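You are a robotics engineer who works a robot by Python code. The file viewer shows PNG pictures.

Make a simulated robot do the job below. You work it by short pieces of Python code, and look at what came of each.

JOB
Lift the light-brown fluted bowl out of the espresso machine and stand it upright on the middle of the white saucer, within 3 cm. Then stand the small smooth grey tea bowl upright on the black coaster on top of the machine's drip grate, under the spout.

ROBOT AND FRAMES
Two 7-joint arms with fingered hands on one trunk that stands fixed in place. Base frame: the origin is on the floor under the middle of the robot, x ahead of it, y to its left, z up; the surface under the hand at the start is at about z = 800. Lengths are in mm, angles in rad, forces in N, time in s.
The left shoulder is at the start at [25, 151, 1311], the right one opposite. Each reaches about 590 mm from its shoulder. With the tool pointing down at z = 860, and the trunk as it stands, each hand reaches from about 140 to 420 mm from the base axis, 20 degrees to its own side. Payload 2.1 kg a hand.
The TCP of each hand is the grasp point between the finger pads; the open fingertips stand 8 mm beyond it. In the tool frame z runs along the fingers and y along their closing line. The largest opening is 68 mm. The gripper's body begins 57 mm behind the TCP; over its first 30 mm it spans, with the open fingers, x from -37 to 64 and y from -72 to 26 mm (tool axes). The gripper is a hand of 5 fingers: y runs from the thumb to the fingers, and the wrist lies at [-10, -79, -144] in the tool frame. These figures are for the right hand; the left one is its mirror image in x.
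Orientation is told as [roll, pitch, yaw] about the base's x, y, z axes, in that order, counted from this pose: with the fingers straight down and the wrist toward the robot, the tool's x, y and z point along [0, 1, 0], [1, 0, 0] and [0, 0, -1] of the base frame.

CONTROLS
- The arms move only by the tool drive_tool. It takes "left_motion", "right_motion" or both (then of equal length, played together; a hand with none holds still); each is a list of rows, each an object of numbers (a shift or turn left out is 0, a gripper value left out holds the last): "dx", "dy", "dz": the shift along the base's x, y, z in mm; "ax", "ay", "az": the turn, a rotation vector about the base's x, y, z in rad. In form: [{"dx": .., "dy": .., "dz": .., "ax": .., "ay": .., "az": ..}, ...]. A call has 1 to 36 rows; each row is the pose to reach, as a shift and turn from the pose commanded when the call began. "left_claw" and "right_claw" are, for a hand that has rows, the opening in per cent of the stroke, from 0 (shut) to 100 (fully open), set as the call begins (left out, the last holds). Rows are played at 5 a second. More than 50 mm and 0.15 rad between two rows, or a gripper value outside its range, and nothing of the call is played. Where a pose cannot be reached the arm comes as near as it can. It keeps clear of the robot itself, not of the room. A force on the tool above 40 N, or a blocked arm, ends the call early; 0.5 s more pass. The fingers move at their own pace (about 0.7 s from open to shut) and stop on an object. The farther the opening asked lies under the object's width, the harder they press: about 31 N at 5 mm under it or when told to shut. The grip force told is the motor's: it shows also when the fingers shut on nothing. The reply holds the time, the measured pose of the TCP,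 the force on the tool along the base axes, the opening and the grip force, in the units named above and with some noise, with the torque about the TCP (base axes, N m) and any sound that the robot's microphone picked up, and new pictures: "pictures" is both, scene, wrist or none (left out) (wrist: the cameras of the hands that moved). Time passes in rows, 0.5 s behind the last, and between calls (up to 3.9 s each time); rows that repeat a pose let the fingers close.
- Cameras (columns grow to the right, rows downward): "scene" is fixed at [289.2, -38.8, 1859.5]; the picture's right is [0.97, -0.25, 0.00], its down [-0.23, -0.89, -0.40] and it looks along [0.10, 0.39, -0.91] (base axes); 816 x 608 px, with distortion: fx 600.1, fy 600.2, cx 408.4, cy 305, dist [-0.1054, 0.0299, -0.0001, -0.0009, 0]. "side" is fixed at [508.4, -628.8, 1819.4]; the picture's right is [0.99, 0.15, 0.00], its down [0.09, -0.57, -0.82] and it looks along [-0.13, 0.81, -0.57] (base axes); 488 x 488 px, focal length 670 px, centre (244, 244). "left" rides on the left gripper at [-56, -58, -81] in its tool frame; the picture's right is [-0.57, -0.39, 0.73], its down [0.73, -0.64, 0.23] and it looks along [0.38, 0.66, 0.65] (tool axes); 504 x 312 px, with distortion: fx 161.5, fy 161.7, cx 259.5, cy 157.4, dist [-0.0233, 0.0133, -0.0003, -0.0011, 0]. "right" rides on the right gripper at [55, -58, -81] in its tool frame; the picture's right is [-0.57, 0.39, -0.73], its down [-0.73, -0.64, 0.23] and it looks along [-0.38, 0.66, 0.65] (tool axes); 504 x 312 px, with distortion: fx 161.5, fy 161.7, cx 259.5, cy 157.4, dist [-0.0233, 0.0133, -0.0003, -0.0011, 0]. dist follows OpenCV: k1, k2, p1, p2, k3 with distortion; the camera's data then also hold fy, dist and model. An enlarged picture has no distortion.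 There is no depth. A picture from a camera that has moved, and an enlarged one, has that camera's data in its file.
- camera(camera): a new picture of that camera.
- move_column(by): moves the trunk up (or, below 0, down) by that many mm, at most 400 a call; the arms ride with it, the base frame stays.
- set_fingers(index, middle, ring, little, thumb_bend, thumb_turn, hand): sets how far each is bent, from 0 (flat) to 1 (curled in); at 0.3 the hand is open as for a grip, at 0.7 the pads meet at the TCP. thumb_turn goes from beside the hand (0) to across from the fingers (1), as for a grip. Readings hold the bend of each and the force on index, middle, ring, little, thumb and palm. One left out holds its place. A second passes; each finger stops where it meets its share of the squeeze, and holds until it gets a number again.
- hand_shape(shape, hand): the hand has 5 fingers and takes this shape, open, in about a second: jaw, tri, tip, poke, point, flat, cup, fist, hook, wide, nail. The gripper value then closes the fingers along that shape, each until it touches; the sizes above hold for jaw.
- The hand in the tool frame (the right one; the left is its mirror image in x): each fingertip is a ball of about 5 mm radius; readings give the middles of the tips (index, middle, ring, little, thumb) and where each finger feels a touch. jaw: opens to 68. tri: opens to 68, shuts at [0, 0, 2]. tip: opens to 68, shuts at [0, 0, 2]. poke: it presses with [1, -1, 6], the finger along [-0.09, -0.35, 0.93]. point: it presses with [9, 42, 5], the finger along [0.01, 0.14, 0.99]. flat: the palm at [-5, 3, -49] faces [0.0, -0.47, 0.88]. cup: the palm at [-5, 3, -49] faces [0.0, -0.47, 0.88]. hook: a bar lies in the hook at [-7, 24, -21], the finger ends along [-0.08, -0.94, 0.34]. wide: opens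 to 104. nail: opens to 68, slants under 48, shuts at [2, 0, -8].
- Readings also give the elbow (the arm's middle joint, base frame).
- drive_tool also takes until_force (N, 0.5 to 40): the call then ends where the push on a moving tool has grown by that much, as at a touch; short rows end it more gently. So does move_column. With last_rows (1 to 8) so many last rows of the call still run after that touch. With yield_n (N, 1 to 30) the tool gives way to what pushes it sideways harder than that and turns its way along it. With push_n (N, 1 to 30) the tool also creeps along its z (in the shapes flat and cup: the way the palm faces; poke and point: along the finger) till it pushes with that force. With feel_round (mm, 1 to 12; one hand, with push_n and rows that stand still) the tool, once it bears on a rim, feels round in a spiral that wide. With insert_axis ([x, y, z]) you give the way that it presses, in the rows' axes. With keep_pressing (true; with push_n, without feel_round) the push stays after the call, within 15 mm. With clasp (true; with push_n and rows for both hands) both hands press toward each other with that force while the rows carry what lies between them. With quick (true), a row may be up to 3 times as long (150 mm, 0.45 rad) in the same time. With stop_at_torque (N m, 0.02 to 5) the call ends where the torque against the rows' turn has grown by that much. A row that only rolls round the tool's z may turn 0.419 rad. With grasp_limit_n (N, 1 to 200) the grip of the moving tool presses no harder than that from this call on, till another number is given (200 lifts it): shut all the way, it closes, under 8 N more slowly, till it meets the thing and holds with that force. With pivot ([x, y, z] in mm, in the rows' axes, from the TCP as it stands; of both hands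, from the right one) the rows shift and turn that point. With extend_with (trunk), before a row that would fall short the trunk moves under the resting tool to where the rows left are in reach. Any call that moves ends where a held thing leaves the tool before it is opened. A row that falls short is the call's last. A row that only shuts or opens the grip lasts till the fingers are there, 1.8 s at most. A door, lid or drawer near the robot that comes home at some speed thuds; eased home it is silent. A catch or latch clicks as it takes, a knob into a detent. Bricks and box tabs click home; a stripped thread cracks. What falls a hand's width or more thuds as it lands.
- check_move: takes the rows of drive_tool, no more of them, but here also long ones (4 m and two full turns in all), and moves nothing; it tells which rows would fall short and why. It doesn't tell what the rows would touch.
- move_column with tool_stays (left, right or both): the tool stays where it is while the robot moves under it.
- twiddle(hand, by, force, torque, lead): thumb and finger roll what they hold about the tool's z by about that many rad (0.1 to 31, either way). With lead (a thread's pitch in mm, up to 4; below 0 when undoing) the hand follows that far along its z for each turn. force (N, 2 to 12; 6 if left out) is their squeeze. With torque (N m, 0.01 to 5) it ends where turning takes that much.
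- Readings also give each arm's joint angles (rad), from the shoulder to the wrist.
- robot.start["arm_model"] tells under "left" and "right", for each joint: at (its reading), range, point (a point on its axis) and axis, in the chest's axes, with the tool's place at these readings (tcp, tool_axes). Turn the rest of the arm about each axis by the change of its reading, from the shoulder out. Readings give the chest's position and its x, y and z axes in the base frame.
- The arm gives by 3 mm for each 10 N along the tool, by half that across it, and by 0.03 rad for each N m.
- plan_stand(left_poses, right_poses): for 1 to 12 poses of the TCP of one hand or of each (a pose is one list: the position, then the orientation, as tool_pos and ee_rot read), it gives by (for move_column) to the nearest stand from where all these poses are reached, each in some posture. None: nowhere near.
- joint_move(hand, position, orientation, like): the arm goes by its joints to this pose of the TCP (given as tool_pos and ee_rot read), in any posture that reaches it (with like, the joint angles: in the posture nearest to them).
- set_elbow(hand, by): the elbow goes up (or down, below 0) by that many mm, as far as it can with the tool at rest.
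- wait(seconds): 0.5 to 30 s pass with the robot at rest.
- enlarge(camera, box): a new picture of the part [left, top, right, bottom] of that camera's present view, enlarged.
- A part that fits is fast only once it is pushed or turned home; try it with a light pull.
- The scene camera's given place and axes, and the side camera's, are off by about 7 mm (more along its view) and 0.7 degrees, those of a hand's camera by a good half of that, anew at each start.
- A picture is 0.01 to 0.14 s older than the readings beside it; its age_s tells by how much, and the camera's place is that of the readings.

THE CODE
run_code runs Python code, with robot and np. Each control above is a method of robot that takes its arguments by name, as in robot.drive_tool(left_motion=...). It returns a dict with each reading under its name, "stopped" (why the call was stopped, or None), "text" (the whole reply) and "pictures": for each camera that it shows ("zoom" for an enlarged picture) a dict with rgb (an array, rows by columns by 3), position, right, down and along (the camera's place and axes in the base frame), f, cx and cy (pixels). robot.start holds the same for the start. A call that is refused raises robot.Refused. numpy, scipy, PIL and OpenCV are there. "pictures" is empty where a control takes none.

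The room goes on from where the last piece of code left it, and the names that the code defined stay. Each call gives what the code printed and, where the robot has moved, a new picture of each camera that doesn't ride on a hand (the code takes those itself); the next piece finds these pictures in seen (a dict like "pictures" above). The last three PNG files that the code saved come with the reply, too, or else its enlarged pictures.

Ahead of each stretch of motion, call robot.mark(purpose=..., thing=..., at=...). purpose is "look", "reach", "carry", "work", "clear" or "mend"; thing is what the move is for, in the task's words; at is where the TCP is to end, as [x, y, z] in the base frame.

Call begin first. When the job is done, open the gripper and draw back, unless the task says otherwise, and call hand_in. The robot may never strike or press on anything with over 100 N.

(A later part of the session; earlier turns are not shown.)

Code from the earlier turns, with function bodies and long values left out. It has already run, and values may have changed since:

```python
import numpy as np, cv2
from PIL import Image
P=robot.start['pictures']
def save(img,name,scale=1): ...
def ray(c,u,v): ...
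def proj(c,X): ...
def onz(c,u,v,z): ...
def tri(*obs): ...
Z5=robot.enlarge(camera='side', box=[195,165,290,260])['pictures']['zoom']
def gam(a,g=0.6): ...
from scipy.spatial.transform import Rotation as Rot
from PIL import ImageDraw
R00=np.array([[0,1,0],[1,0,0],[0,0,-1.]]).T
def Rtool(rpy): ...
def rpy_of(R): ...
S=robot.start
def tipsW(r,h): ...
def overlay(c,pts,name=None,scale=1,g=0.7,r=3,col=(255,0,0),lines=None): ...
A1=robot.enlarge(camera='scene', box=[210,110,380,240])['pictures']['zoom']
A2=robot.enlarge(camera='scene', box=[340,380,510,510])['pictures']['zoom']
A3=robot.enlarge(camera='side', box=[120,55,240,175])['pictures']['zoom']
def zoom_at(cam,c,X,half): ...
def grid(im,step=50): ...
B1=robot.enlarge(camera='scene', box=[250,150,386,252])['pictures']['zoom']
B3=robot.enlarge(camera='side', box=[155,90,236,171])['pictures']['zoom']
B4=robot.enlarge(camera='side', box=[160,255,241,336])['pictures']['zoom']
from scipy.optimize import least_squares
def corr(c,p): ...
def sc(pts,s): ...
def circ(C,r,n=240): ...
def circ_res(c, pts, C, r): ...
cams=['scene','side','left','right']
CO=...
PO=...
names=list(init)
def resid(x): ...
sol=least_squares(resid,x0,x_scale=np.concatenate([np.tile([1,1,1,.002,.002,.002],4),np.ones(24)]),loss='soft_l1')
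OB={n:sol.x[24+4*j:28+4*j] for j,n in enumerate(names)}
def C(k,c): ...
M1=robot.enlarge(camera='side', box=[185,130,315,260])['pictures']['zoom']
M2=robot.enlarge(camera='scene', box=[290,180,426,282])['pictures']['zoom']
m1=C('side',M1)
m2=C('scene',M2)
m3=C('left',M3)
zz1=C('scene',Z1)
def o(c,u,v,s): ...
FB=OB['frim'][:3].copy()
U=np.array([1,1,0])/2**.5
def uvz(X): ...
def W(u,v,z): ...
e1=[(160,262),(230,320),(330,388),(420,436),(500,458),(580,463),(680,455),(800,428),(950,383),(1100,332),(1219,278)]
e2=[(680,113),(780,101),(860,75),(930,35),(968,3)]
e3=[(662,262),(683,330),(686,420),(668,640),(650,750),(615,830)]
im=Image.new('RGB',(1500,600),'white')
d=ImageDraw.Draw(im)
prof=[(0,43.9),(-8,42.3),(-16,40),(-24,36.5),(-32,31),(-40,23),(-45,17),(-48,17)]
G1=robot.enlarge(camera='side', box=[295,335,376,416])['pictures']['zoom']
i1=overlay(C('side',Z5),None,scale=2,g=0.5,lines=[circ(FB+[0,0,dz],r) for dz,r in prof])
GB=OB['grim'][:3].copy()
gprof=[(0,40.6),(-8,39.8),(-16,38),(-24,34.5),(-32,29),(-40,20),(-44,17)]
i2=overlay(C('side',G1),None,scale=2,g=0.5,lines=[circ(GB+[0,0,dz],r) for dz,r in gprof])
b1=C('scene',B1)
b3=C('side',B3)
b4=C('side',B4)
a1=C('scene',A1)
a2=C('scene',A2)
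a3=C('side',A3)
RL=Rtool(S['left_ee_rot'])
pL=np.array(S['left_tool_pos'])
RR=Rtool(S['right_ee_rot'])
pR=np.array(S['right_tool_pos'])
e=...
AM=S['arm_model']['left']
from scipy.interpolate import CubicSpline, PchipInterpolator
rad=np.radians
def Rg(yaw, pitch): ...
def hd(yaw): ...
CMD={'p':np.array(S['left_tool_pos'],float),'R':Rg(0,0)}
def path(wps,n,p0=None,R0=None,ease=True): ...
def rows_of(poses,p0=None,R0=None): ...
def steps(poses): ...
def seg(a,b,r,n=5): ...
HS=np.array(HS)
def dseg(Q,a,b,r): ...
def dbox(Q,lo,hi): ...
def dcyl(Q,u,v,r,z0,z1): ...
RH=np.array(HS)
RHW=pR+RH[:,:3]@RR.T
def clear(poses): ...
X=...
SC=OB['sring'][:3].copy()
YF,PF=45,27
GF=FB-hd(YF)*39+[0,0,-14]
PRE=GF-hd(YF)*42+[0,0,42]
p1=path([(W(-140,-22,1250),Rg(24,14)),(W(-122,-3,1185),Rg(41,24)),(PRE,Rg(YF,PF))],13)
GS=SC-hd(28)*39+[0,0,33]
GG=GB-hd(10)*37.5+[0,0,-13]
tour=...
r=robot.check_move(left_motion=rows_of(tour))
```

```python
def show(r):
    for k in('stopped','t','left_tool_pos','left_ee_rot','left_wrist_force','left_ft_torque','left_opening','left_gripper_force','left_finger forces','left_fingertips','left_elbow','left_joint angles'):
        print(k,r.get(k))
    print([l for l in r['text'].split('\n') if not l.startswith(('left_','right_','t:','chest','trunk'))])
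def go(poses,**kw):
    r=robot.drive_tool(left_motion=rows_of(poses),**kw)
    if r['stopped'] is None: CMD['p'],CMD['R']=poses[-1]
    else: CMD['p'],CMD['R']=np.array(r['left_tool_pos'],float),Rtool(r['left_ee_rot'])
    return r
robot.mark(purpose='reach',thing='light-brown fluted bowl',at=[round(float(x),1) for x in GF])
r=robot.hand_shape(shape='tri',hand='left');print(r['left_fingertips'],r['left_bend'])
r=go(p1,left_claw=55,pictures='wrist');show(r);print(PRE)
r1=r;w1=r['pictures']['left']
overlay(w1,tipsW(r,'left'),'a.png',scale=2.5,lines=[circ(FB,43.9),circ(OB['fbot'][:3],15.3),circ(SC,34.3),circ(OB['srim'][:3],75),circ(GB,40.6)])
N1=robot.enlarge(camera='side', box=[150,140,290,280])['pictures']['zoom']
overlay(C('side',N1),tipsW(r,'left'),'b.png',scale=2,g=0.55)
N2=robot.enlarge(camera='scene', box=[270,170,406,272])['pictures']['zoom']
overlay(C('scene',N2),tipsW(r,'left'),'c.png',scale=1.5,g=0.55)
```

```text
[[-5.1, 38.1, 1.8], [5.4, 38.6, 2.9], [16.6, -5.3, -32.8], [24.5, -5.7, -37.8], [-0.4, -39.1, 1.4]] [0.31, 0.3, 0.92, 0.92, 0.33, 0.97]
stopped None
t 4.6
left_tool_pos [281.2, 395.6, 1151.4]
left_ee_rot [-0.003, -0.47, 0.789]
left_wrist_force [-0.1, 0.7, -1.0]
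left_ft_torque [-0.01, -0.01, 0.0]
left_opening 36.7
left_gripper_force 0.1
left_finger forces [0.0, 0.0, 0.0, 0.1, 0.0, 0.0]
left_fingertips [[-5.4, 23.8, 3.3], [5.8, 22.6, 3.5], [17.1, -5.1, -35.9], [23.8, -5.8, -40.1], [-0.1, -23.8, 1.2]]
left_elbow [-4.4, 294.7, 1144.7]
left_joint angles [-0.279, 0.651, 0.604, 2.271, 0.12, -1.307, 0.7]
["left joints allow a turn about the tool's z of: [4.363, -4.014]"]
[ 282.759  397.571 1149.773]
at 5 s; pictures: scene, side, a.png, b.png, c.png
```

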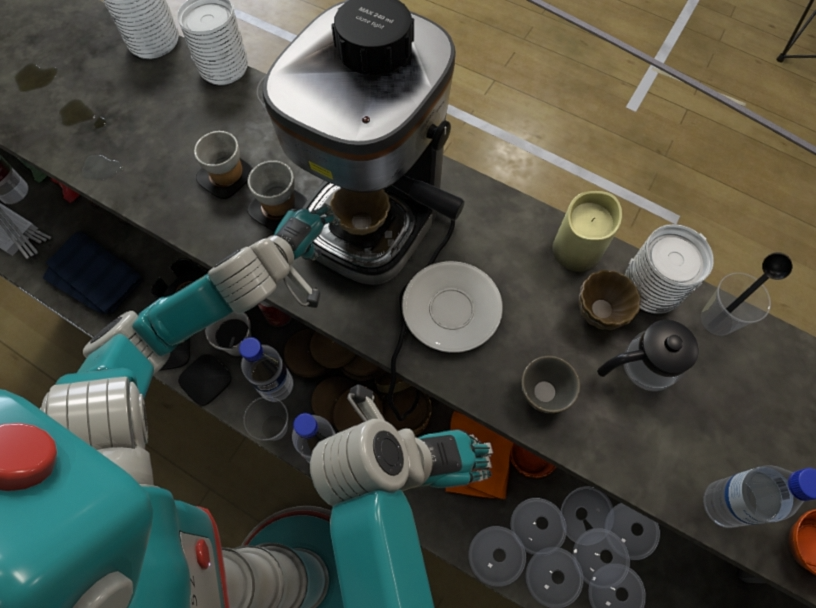

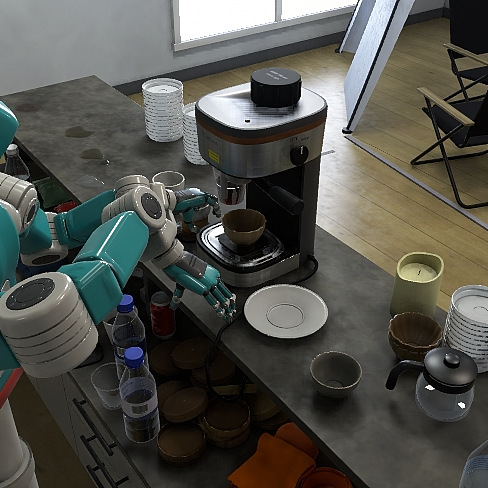

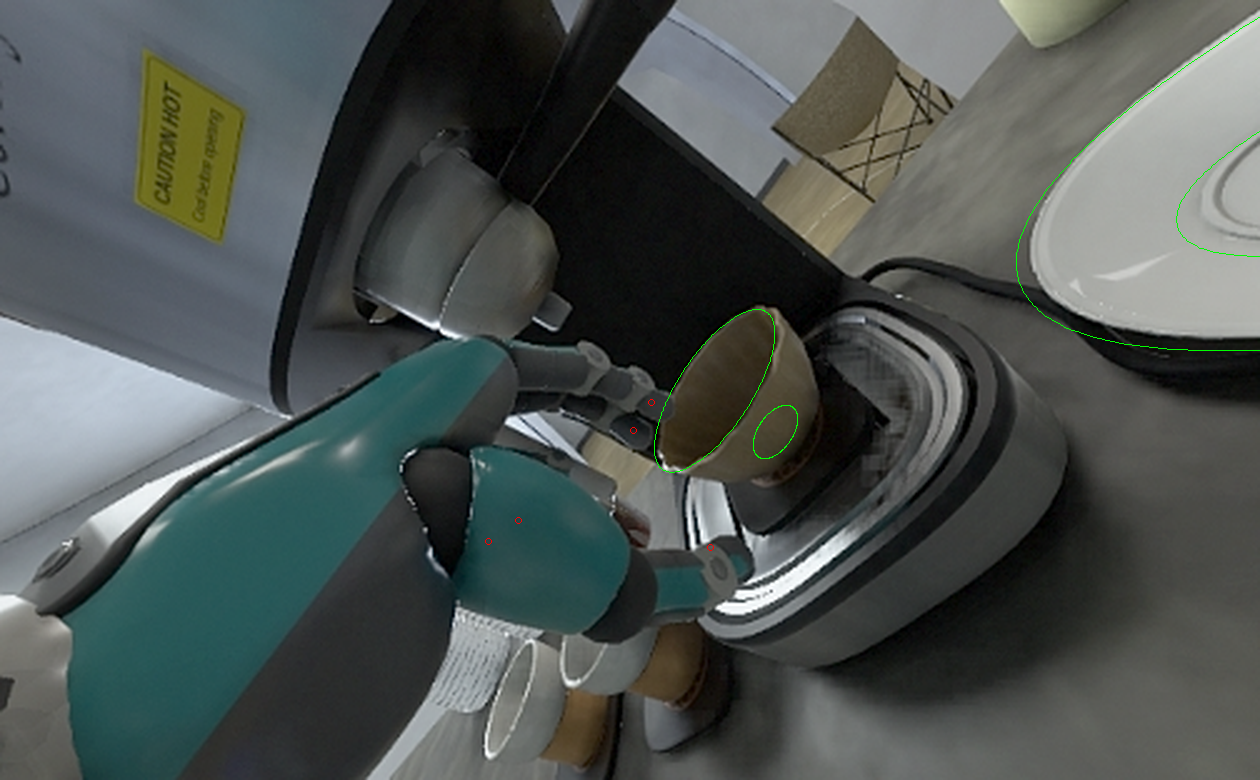

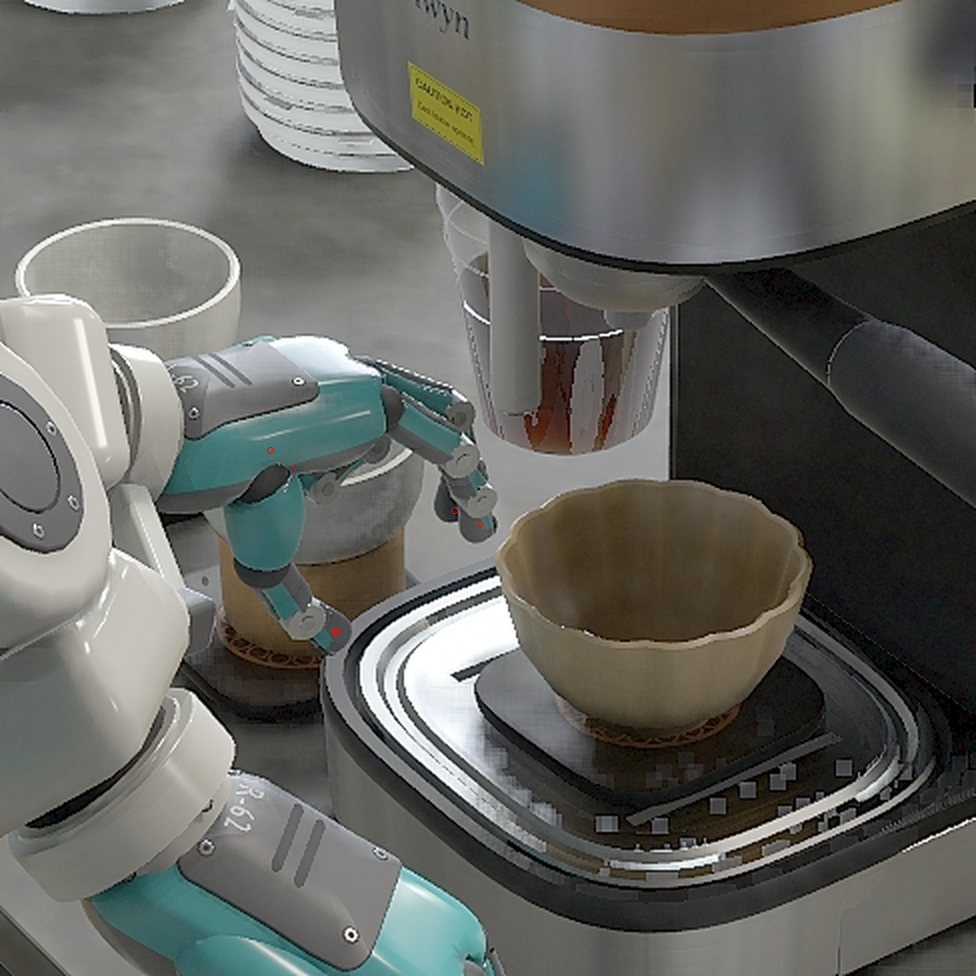

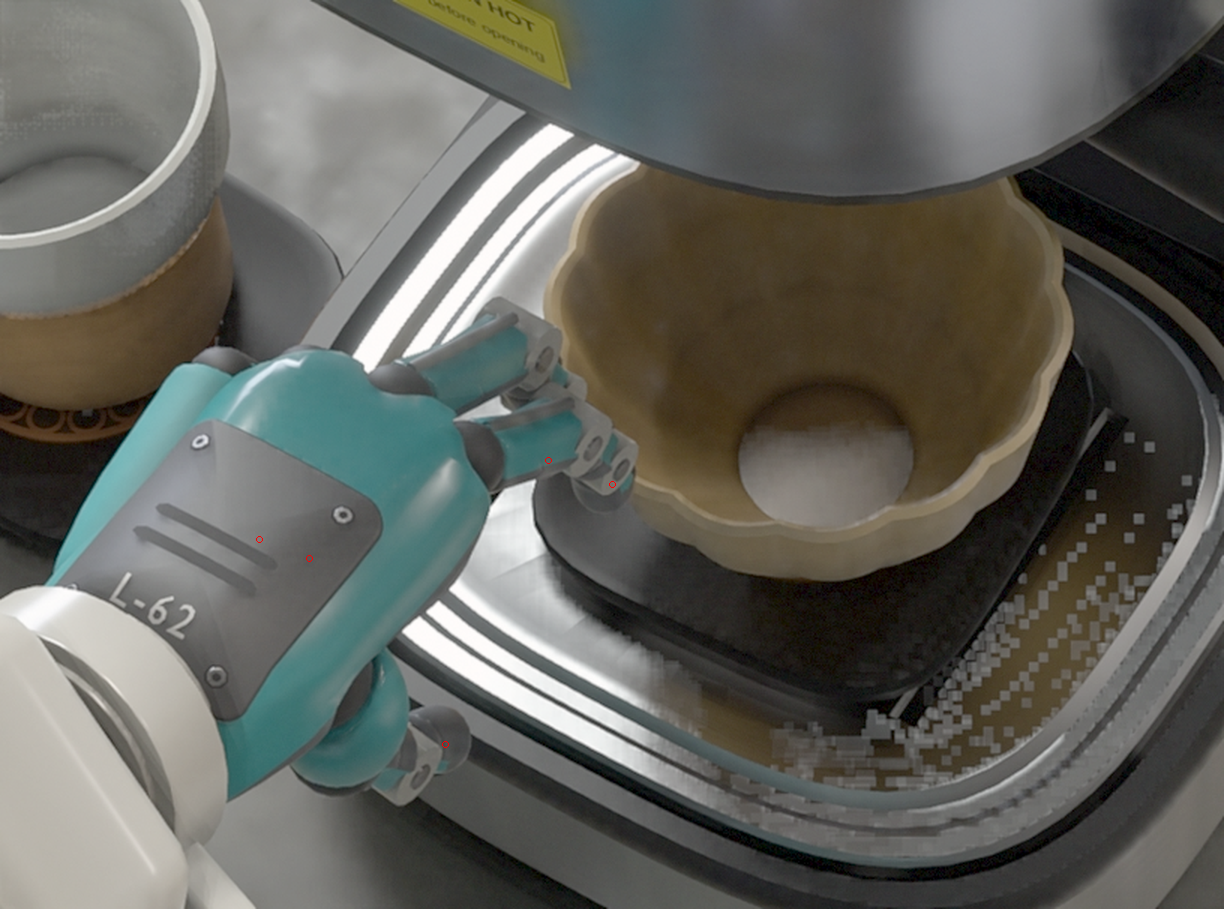

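```python
rr=robot.enlarge(camera='left', box=[220,100,360,240]);H1=rr['pictures']['zoom']
print({k:v for k,v in rr.items() if k in('t','left_tool_pos','left_ee_rot')}, H1['position'], w1['position'])
overlay(H1,tipsW(r1,'left'),'a.png',scale=3,g=0.5,lines=[circ(FB,43.9)])
H2=robot.enlarge(camera='left', box=[364,0,504,160])['pictures']['zoom']
overlay(H2,None,'b.png',scale=2,g=0.8)
```

```text
{} [ 257.5  294.4 1195.9] [ 257.5  294.4 1195.9]
at 5 s; pictures: a.png, b.png
```

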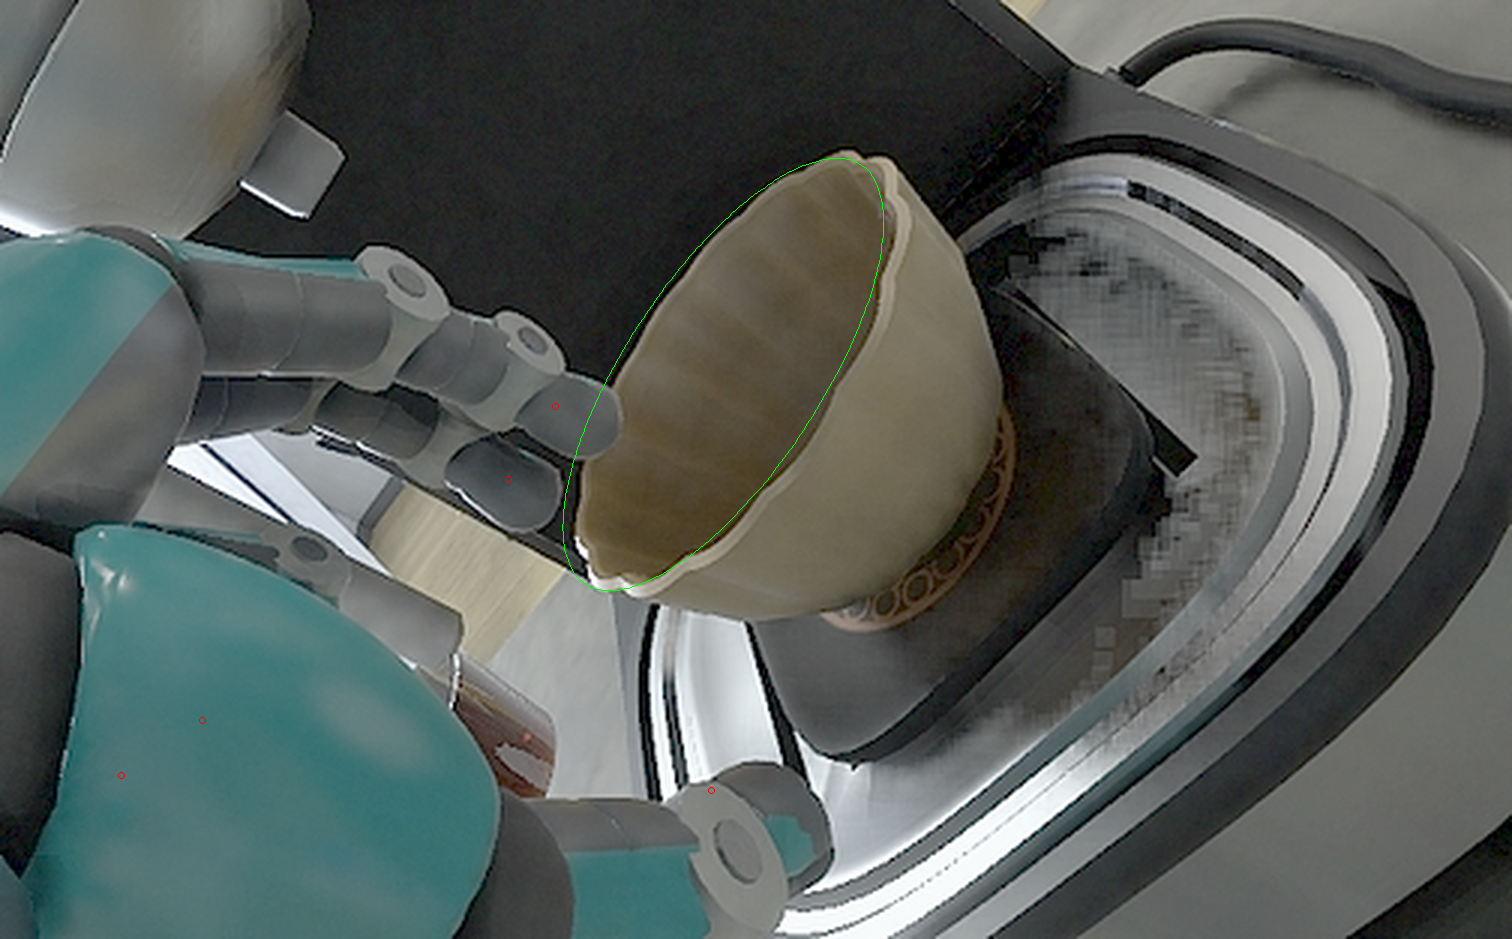

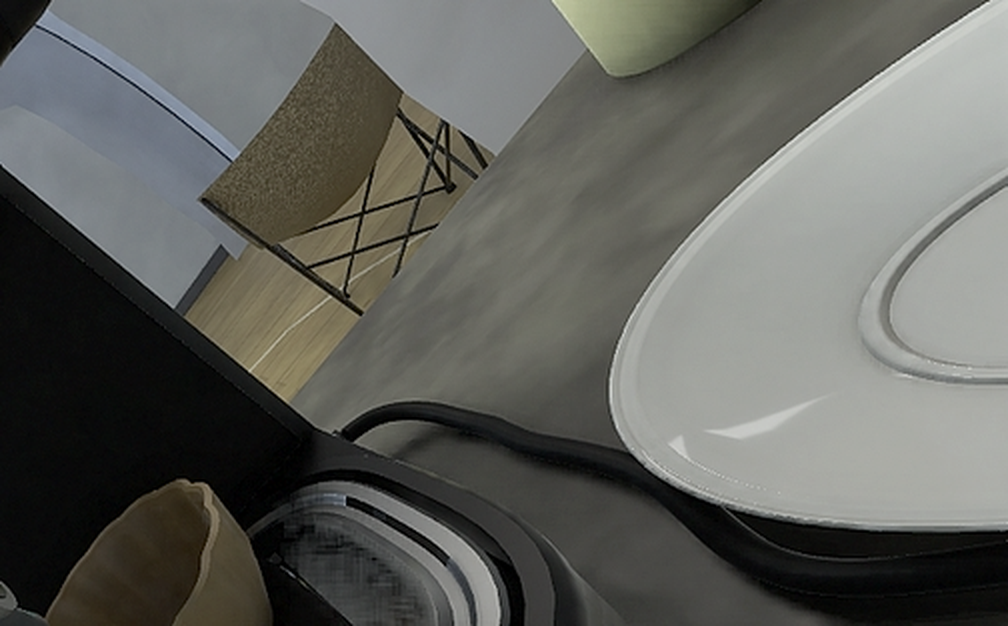

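```python
def corr2(c,p,k):
    if k in('scene','side'): return corr(c,p)
    A=np.stack([c['right'],c['down'],c['along']],1)
    return corr(c,np.concatenate([A@p[:3],A@p[3:]]))
CO['frim'].append(('left',H1,sc([(845,151),(910,205),(890,305),(835,410),(770,502),(700,567),(645,596),(577,530),(660,303),(740,218)],3)))
CO['srim'].append(('left',H2,sc([(609,385),(700,507),(900,530),(990,0),(760,170)],2)))
CO['sring'].append(('left',H2,sc([(858,315),(970,383)],2)))
t1=tipsW(r1,'left')
PO+=[('side',N1,sc((478,524),2),t1[0]),('side',N1,sc((333,632),2),t1[4]),('scene',N2,sc((603,483),1.5),t1[0]),('scene',N2,sc((440,738),1.5),t1[4]),
     ('left',H1,sc((578,415),3),t1[0]),('left',H1,sc((515,487),3),t1[1]),('left',H1,sc((778,812),3),t1[4])]
def resid(x):
    cp={k:x[6*i:6*i+6] for i,k in enumerate(cams)}
    r=[]
    for k in cams:
        s=1 if k in('scene','side') else 0.55
        r+=list(cp[k][:3]/(5*s))+list(cp[k][3:]/(0.008*s))
    ob={n:x[24+4*j:28+4*j] for j,n in enumerate(names)}
    for n in names:
        for k,c,pts in CO[n]:
            r+=list(circ_res(corr2(c,cp[k],k),pts,ob[n][:3],ob[n][3])/0.7)
    for k,c,uv,X in PO:
        cc=corr2(c,cp[k],k); r+=list((proj(cc,X)[0]-uv)*((X-cc['position'])@cc['along'])/cc['f']/1.2)
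    for a,b in(('srim','sring'),('grim','gbot'),('frim','fbot')): r+=list((ob[a][:2]-ob[b][:2])/0.5)
    return np.array(r)
x0=sol.x.copy();x0[12:24]=0
sol=least_squares(resid,x0,x_scale=np.concatenate([np.tile([1,1,1,.002,.002,.002],4),np.ones(24)]),loss='soft_l1')
CP={k:sol.x[6*i:6*i+6] for i,k in enumerate(cams)}
OB={n:sol.x[24+4*j:28+4*j] for j,n in enumerate(names)}
def C(k,c): return corr2(c,CP[k],k)
print(CP);print(OB);print(resid(sol.x).round(1))
h1=C('left',H1);m1=C('side',M1);m2=C('scene',M2)
X,e=tri(o(h1,322,185,3),o(m1,517,527,2.5));print('spout',X,uvz(X),e)
for z in(1072,1075,1078):
    for c,pp,s in((m1,[(421,1040),(470,1088),(545,1100),(620,1087),(668,1045)],2.5),(h1,[(1014,450),(990,540),(930,607),(860,630),(822,612)],3)):
        ring=np.array([onz(*o(c,u,v,s),z) for u,v in pp])
        f=least_squares(lambda p:np.linalg.norm(ring[:,:2]-p[:2],axis=1)-p[2],[340,455,25]).x;print(z,'ring',f,uvz([f[0],f[1],z]))
```

```text
{'scene': array([-3.685,  3.594,  0.363,  0.002, -0.001, -0.005]), 'side': array([ 2.381,  6.622,  1.502,  0.006, -0.001,  0.002]), 'left': array([-2.355, -0.26 ,  4.836,  0.002,  0.001,  0.01 ]), 'right': array([ 3.585, -3.209,  0.447, -0.001,  0.001,  0.001])}
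{'srim': array([ 441.937,  300.835, 1039.375,   74.98 ]), 'sring': array([ 441.904,  300.926, 1026.2  ,   34.342]), 'grim': array([ 536.385,  142.543, 1062.518,   40.625]), 'gbot': array([ 536.534,  142.656, 1021.358,   15.335]), 'frim': array([ 340.611,  454.62 , 1122.004,   43.885]), 'fbot': array([ 340.585,  454.583, 1078.114,   15.269])}
[-0.7  0.7  0.1  0.3 -0.1 -0.7  0.5  1.3  0.3  0.7 -0.1  0.2 -0.9 -0.1  1.8  0.5  0.2  2.3  1.3 -1.2  0.2 -0.3  0.3  0.3 -0.2 -0.5 -0.2 -0.8  0.  -0.5 -0.
 -0.3  0.4  0.5 -0.   0.5  0.4  0.2  0.3  0.3 -0.6  1.5 -0.8  0.2 -0.6 -0.3 -0.3 -0.4 -0.8  0.1  0.2 -0.   0.4 -1.1  0.6 -0.5  0.7  0.   0.1  0.1  0.5  0.6
 -0.2 -0.5 -0.5 -0.1  0.3 -0.2  0.1 -0.4 -0.2  0.4  0.5 -0.2  1.1  1.5 -0.6  0.4 -1.5  0.1  0.1  0.1  0.1  0.1 -0.6 -0.9  1.  -0.   0.1 -0.2 -0.5 -0.2 -0.6
  0.1 -0.4 -0.1  0.3 -0.5  0.9 -0.   3.2 -0.3  0.8 -0.1 -1.1 -0.4  0.   0.8 -0.2  0.6 -1.1 -0.  -0.3 -0.1  0.   0.3  0.1 -0.2 -0.6  0.3 -0.1  0.7 -0.2  0.1
  0.7 -0.1 -0.1  0.5 -0.6 -0.5  0.1 -1.4  0.1  0.2  0.1  0.  -0.3  0.7  0.2  0.2  0.8 -0.3 -0.4  1.1  0.1 -1.9  0.2  0.1 -0.2 -0.3 -0.2  0.1  0.1]
spout [ 332.692  459.344 1195.121] [[  -2.012    8.372 1195.121]] [0.2, 0.2]
1072 ring [338.078 462.5    26.567] [[   4.028    6.795 1072.   ]]
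1072 ring [339.408 460.803  26.273] [[   3.768    4.655 1072.   ]]
1075 ring [338.77  458.155  26.461] [[   1.445    3.233 1075.   ]]
1075 ring [337.461 456.924  25.64 ] [[  -0.351    3.288 1075.   ]]
1078 ring [339.462 453.81   26.354] [[  -1.138   -0.328 1078.   ]]
1078 ring [335.514 453.045  25.008] [[  -4.471    1.922 1078.   ]]
at 5 s; pictures: none, as the robot has not moved
```

```python
FBc=OB['frim'][:3].copy();SC=OB['sring'][:3].copy();GB=OB['grim'][:3].copy()
GF=FBc-hd(YF)*38+[0,0,-13]
CMD['p']=(CMD['p']+np.array(r1['left_tool_pos']))/2
p2=path([(GF-hd(YF)*14+[0,0,20],Rg(YF,PF)),(GF,Rg(YF,PF))],7)
print(steps(p2),GF)
robot.mark(purpose='reach',thing='light-brown fluted bowl',at=[round(float(x),1) for x in GF])
r=go(p2,pictures='wrist');show(r);r2=r
def views(r,ctr,lines,half=45):
    t=tipsW(r,'left')
    n1=zoom_at('side',C('side',P['side']),ctr,half);n2=zoom_at('scene',C('scene',P['scene']),ctr,half+10)
    h=robot.enlarge(camera='left', box=[215,90,385,260])['pictures']['zoom']
    overlay(C('side',n1),t,'a.png',scale=2,g=0.55,lines=lines);overlay(C('scene',n2),t,'b.png',scale=1.3,g=0.55,lines=lines);overlay(C('left',h),t,'c.png',scale=2.5,g=0.55,lines=lines)
    return C('side',n1),C('scene',n2),C('left',h)
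vv=views(r,GF+hd(YF)*15,[circ(FBc,43.9)])
```

```text
([4.7, 8.9, 11.6, 12.2, 11.3, 8.8, 4.6], 1.6243641772651003e-16) [ 313.74   427.75  1109.004]
stopped None
t 6.4
left_tool_pos [313.6, 426.9, 1108.8]
left_ee_rot [-0.003, -0.47, 0.789]
left_wrist_force [0.0, 0.1, 0.3]
left_ft_torque [0.0, 0.01, 0.03]
left_opening 36.7
left_gripper_force 0.1
left_finger forces [0.0, 0.0, 0.0, 0.0, 0.0, 0.0]
left_fingertips [[-5.4, 23.8, 3.3], [5.8, 22.6, 3.5], [17.1, -5.1, -35.9], [23.8, -5.8, -40.1], [-0.1, -23.8, 1.2]]
left_elbow [17.2, 295.3, 1142.9]
left_joint angles [-0.168, 0.654, 0.48, 1.941, 0.052, -1.052, 0.705]
["left joints allow a turn about the tool's z of: [0.873, -3.491]"]
at 6 s; pictures: scene, side, a.png, b.png, c.png
```

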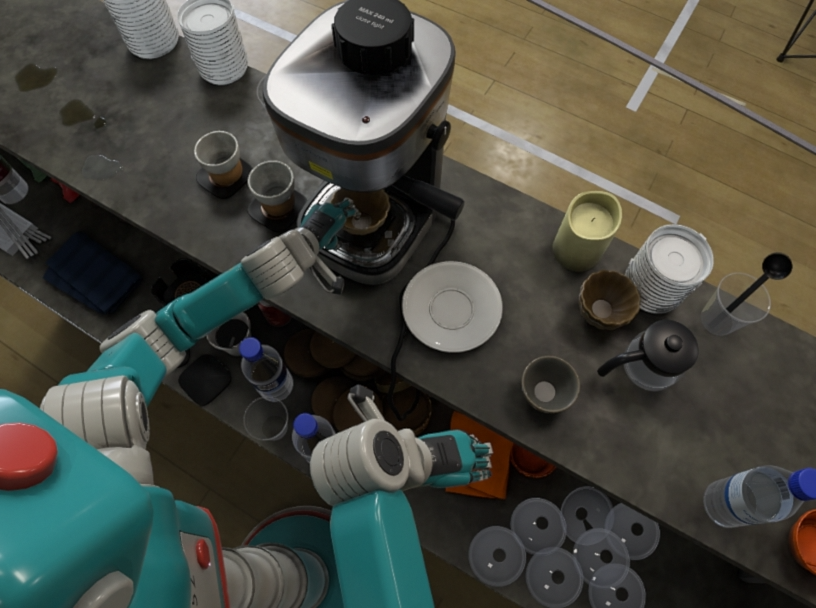

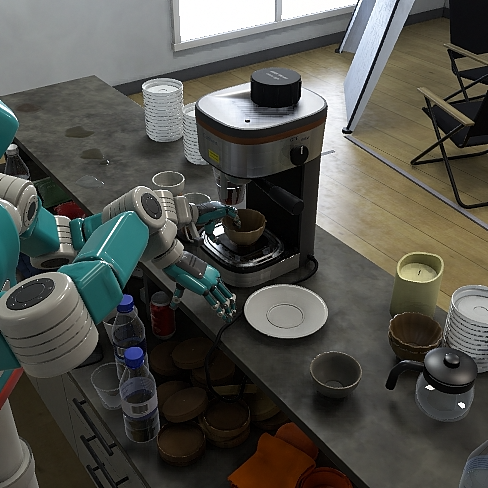

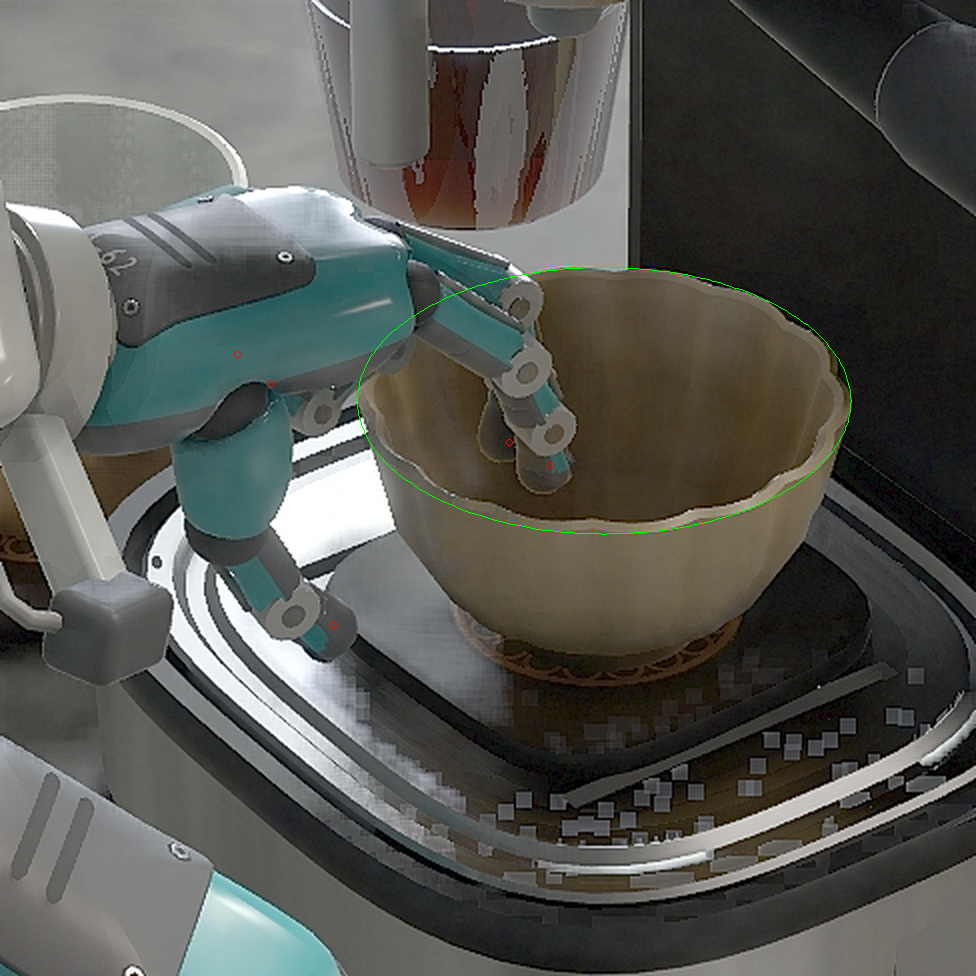

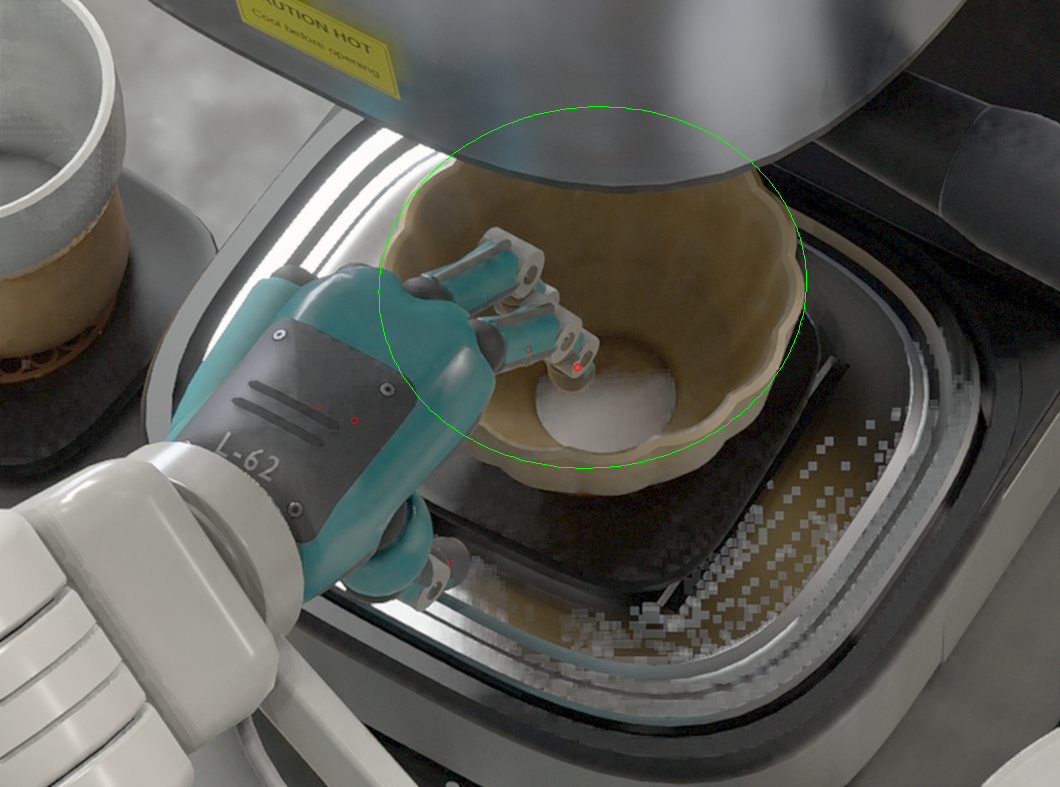

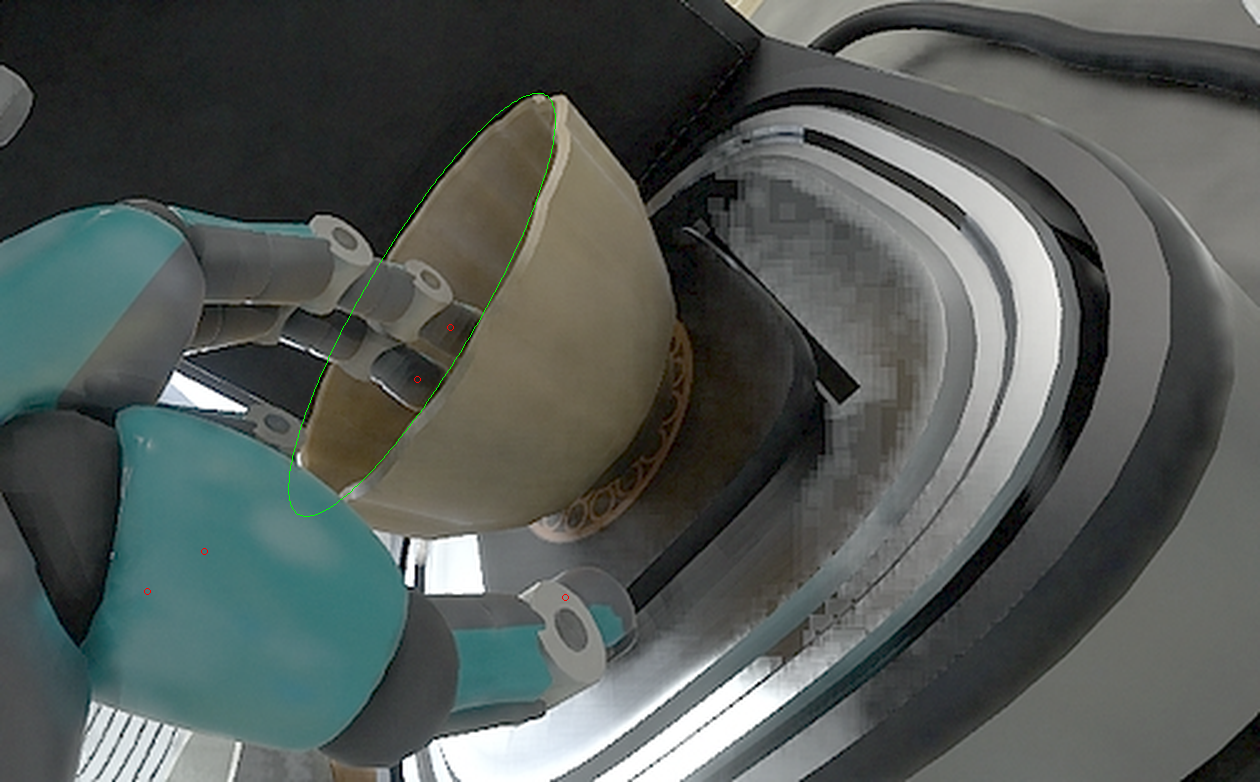

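```python
r=go([(CMD['p'].copy(),CMD['R'])]*2,left_claw=0);show(r);r3=r
print(r['text'])
vv=views(r,GF+hd(YF)*15,[circ(FBc,43.9)])
```

```text
stopped None
t 8.7
left_tool_pos [313.3, 427.0, 1109.0]
left_ee_rot [-0.003, -0.47, 0.789]
left_wrist_force [0.7, -0.2, -0.9]
left_ft_torque [0.02, -0.01, 0.0]
left_opening 0.2
left_gripper_force 21.5
left_finger forces [12.3, 9.6, 0.0, 0.1, 21.4, 0.1]
left_fingertips [[-6.2, 0.5, 2.7], [5.9, 2.6, 2.7], [16.1, -4.8, -40.0], [23.8, -4.9, -45.2], [0.1, -6.1, 0.9]]
left_elbow [17.2, 295.3, 1142.9]
left_joint angles [-0.168, 0.656, 0.48, 1.941, 0.054, -1.054, 0.705]
["left joints allow a turn about the tool's z of: [0.873, -3.491]"]
t: 8.7
left_tool_pos: [313.3, 427.0, 1109.0]
left_ee_rot: [-0.003, -0.47, 0.789]
left_wrist_force: [0.7, -0.2, -0.9]
left_mean force: [-0.08, 0.0, 0.13]
left_ft_torque: [0.02, -0.01, 0.0]
left_opening: 0.2
left_gripper_force: 21.5
left_shape: tri
left_bend: [0.7, 0.71, 0.99, 1.0, 0.66, 1.0]
left_finger forces: [12.3, 9.6, 0.0, 0.1, 21.4, 0.1]
left_fingertips: [[-6.2, 0.5, 2.7], [5.9, 2.6, 2.7], [16.1, -4.8, -40.0], [23.8, -4.9, -45.2], [0.1, -6.1, 0.9]]
left_touch: [[-5.7, -0.9, 2.1], [6.8, 0.8, 1.3], -, -, [0.2, -3.7, 0.9]]
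left_joint angles: [-0.168, 0.656, 0.48, 1.941, 0.054, -1.054, 0.705]
left_elbow: [17.2, 295.3, 1142.9]
right_tool_pos: [347.0, 56.3, 1234.0]
right_ee_rot: [-0.002, 0.003, -0.001]
right_wrist_force: [-0.6, -0.1, 0.6]
right_mean force: [0.07, 0.01, -0.1]
right_ft_torque: [-0.03, -0.01, 0.0]
right_opening: 67.8
right_gripper_force: 0.0
right_shape: jaw
right_bend: [0.3, 0.3, 0.3, 0.3, 0.3, 0.97]
right_finger forces: [0.1, 0.0, 0.0, 0.1, 0.0, 0.0]
right_fingertips: [[3.8, 38.1, 1.4], [-6.7, 38.3, 2.8], [-18.5, 38.6, 0.1], [-26.6, 37.3, -11.9], [-0.6, -39.3, 0.7]]
right_joint angles: [1.892, 0.145, -1.588, 1.696, -1.922, 1.548, -1.583]
right_elbow: [234.3, -154.4, 1374.3]
left joints allow a turn about the tool's z of: [0.873, -3.491]
trunk travel left (down, up): [-550.0, 354.0]
chest position: [9.3, 3.5, 1308.7]
chest axes: [[0.9997, -0.0001, -0.0255], [0.0, 1.0, -0.002], [0.0255, 0.002, 0.9997]]
at 9 s; pictures: scene, side, a.png, b.png, c.png
```

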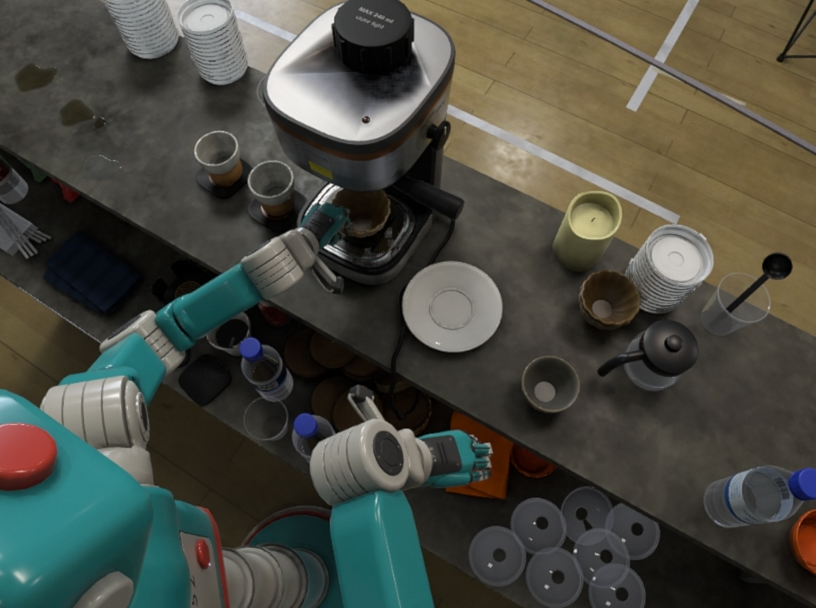

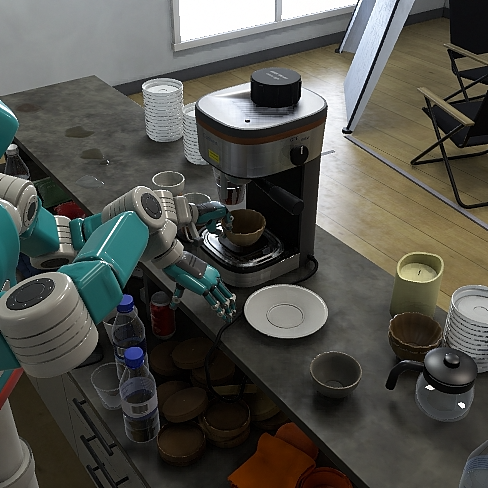

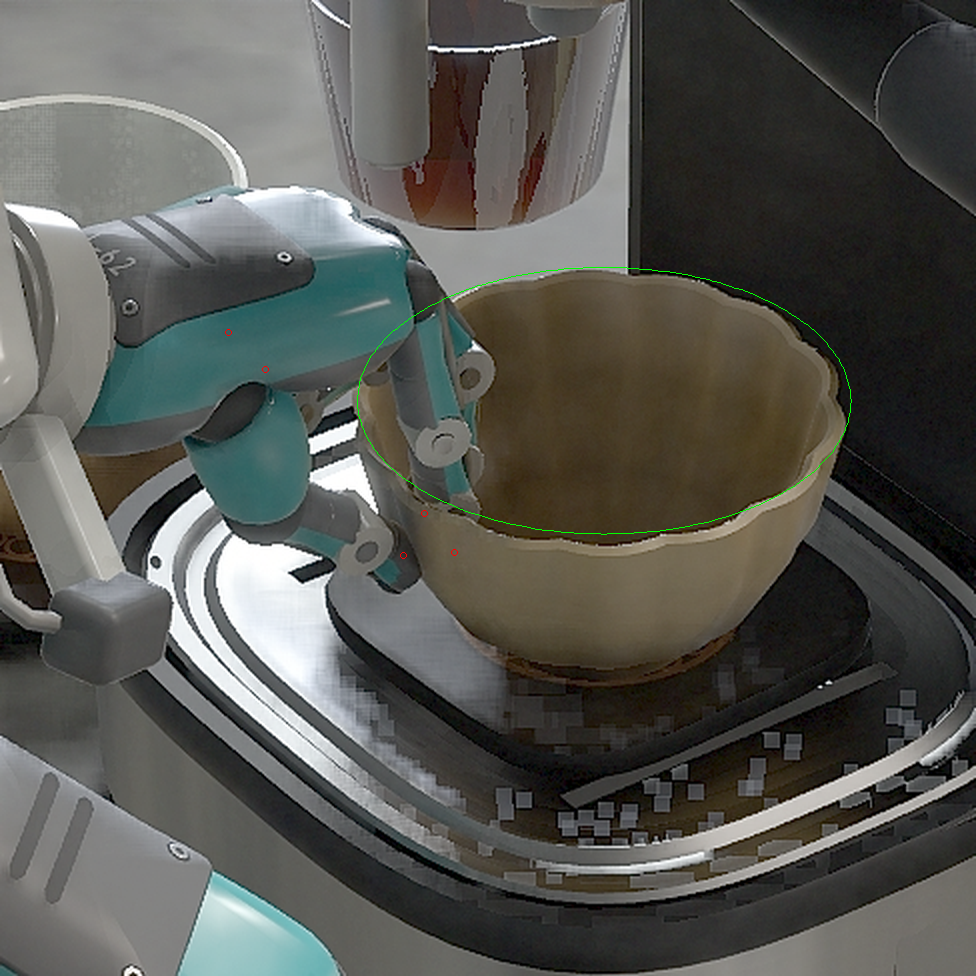

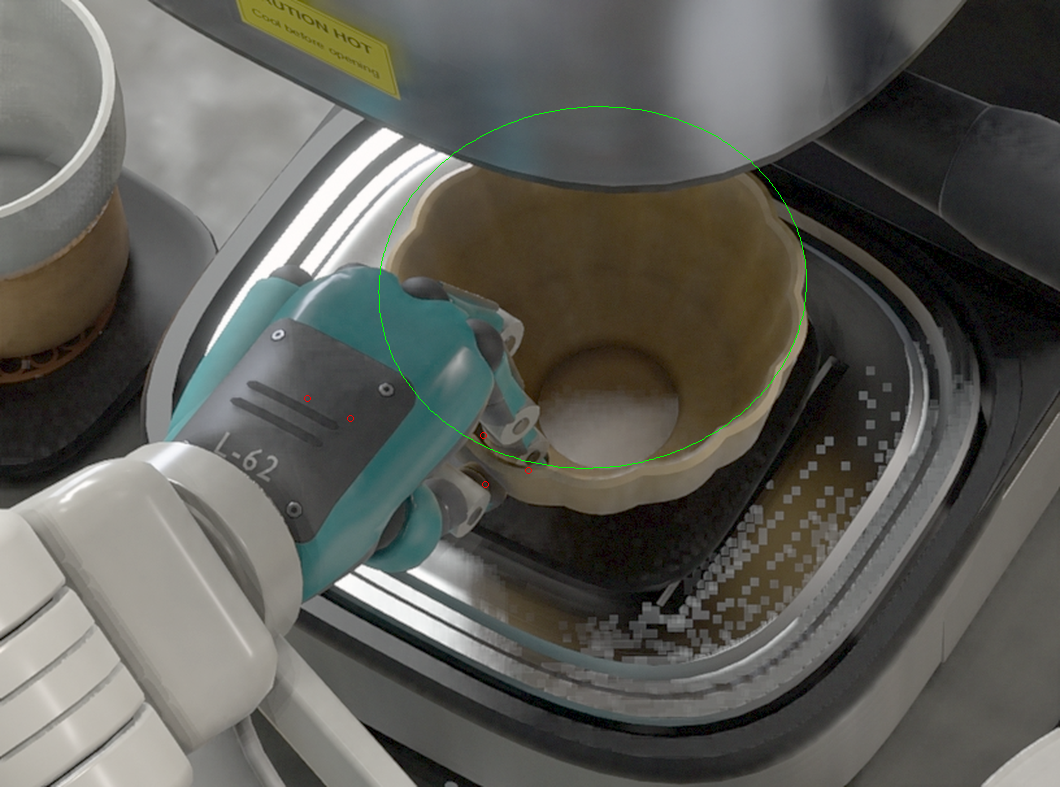

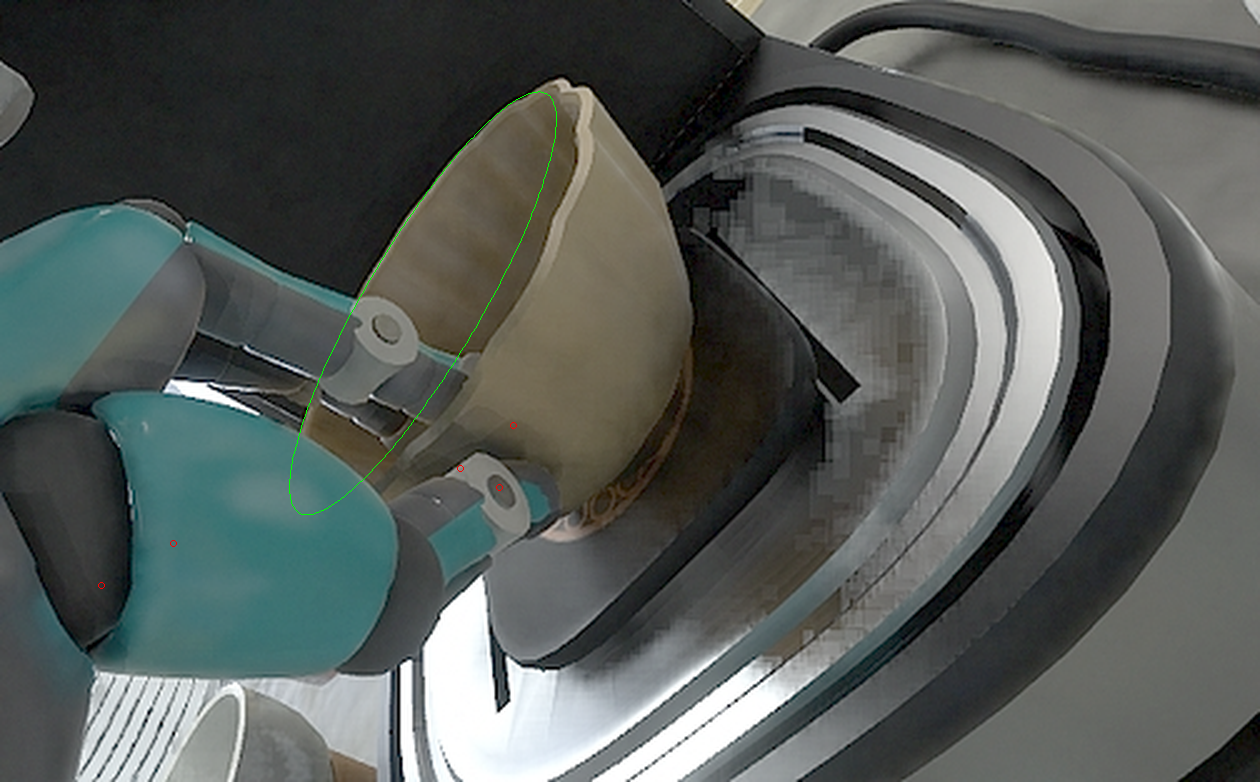

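```python
YS=28
GS=SC-hd(YS)*36.5+[0,0,33]
robot.mark(purpose='carry',thing='light-brown fluted bowl',at=[round(float(x),1) for x in GS])
p0=CMD['p'].copy()
p3=path([(p0+[0,0,10]-U*1,CMD['R']),(p0+[0,0,24]-U*12,CMD['R'])],6)
print(steps(p3),clear(p3))
r=go(p3);show(r);r4=r
print([l for l in r['text'].split('\n') if 'touch' in l])
off=np.array(r['left_tool_pos'])-np.array(r3['left_tool_pos'])
vv=views(r,GF+hd(YF)*15+off,[circ(FBc+off,43.9)])
```

```text
([2.7, 5.0, 5.9, 6.3, 5.4, 2.9], 0.0) {'head': (46, 5), 'basket': (13, 3), 'spout': (16, 5), 'handle': (40, 5), 'wand': (52, 0), 'tray': (10, 0), 'counter': (66, 0), 'rhand': (183, 5)}
stopped None
t 10.4
left_tool_pos [305.2, 418.1, 1133.0]
left_ee_rot [-0.003, -0.47, 0.789]
left_wrist_force [0.1, -1.0, -1.2]
left_ft_torque [-0.02, 0.04, -0.02]
left_opening 0.2
left_gripper_force 30.6
left_finger forces [16.2, 13.6, 0.1, 0.1, 28.8, 0.0]
left_fingertips [[-6.2, 0.5, 2.7], [5.8, 2.2, 2.3], [16.7, -2.7, -42.9], [24.0, -3.4, -45.5], [0.1, -6.1, 0.9]]
left_elbow [11.4, 296.3, 1147.4]
left_joint angles [-0.187, 0.677, 0.529, 2.063, 0.099, -1.175, 0.689]
["left joints allow a turn about the tool's z of: [4.014, -3.665]"]
['left_touch: [[-5.4, -1.2, 1.9], [6.9, 0.4, 2.3], -, -, [0.0, -4.4, 1.2]]']
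at 10 s; pictures: scene, side, a.png, b.png, c.png
```

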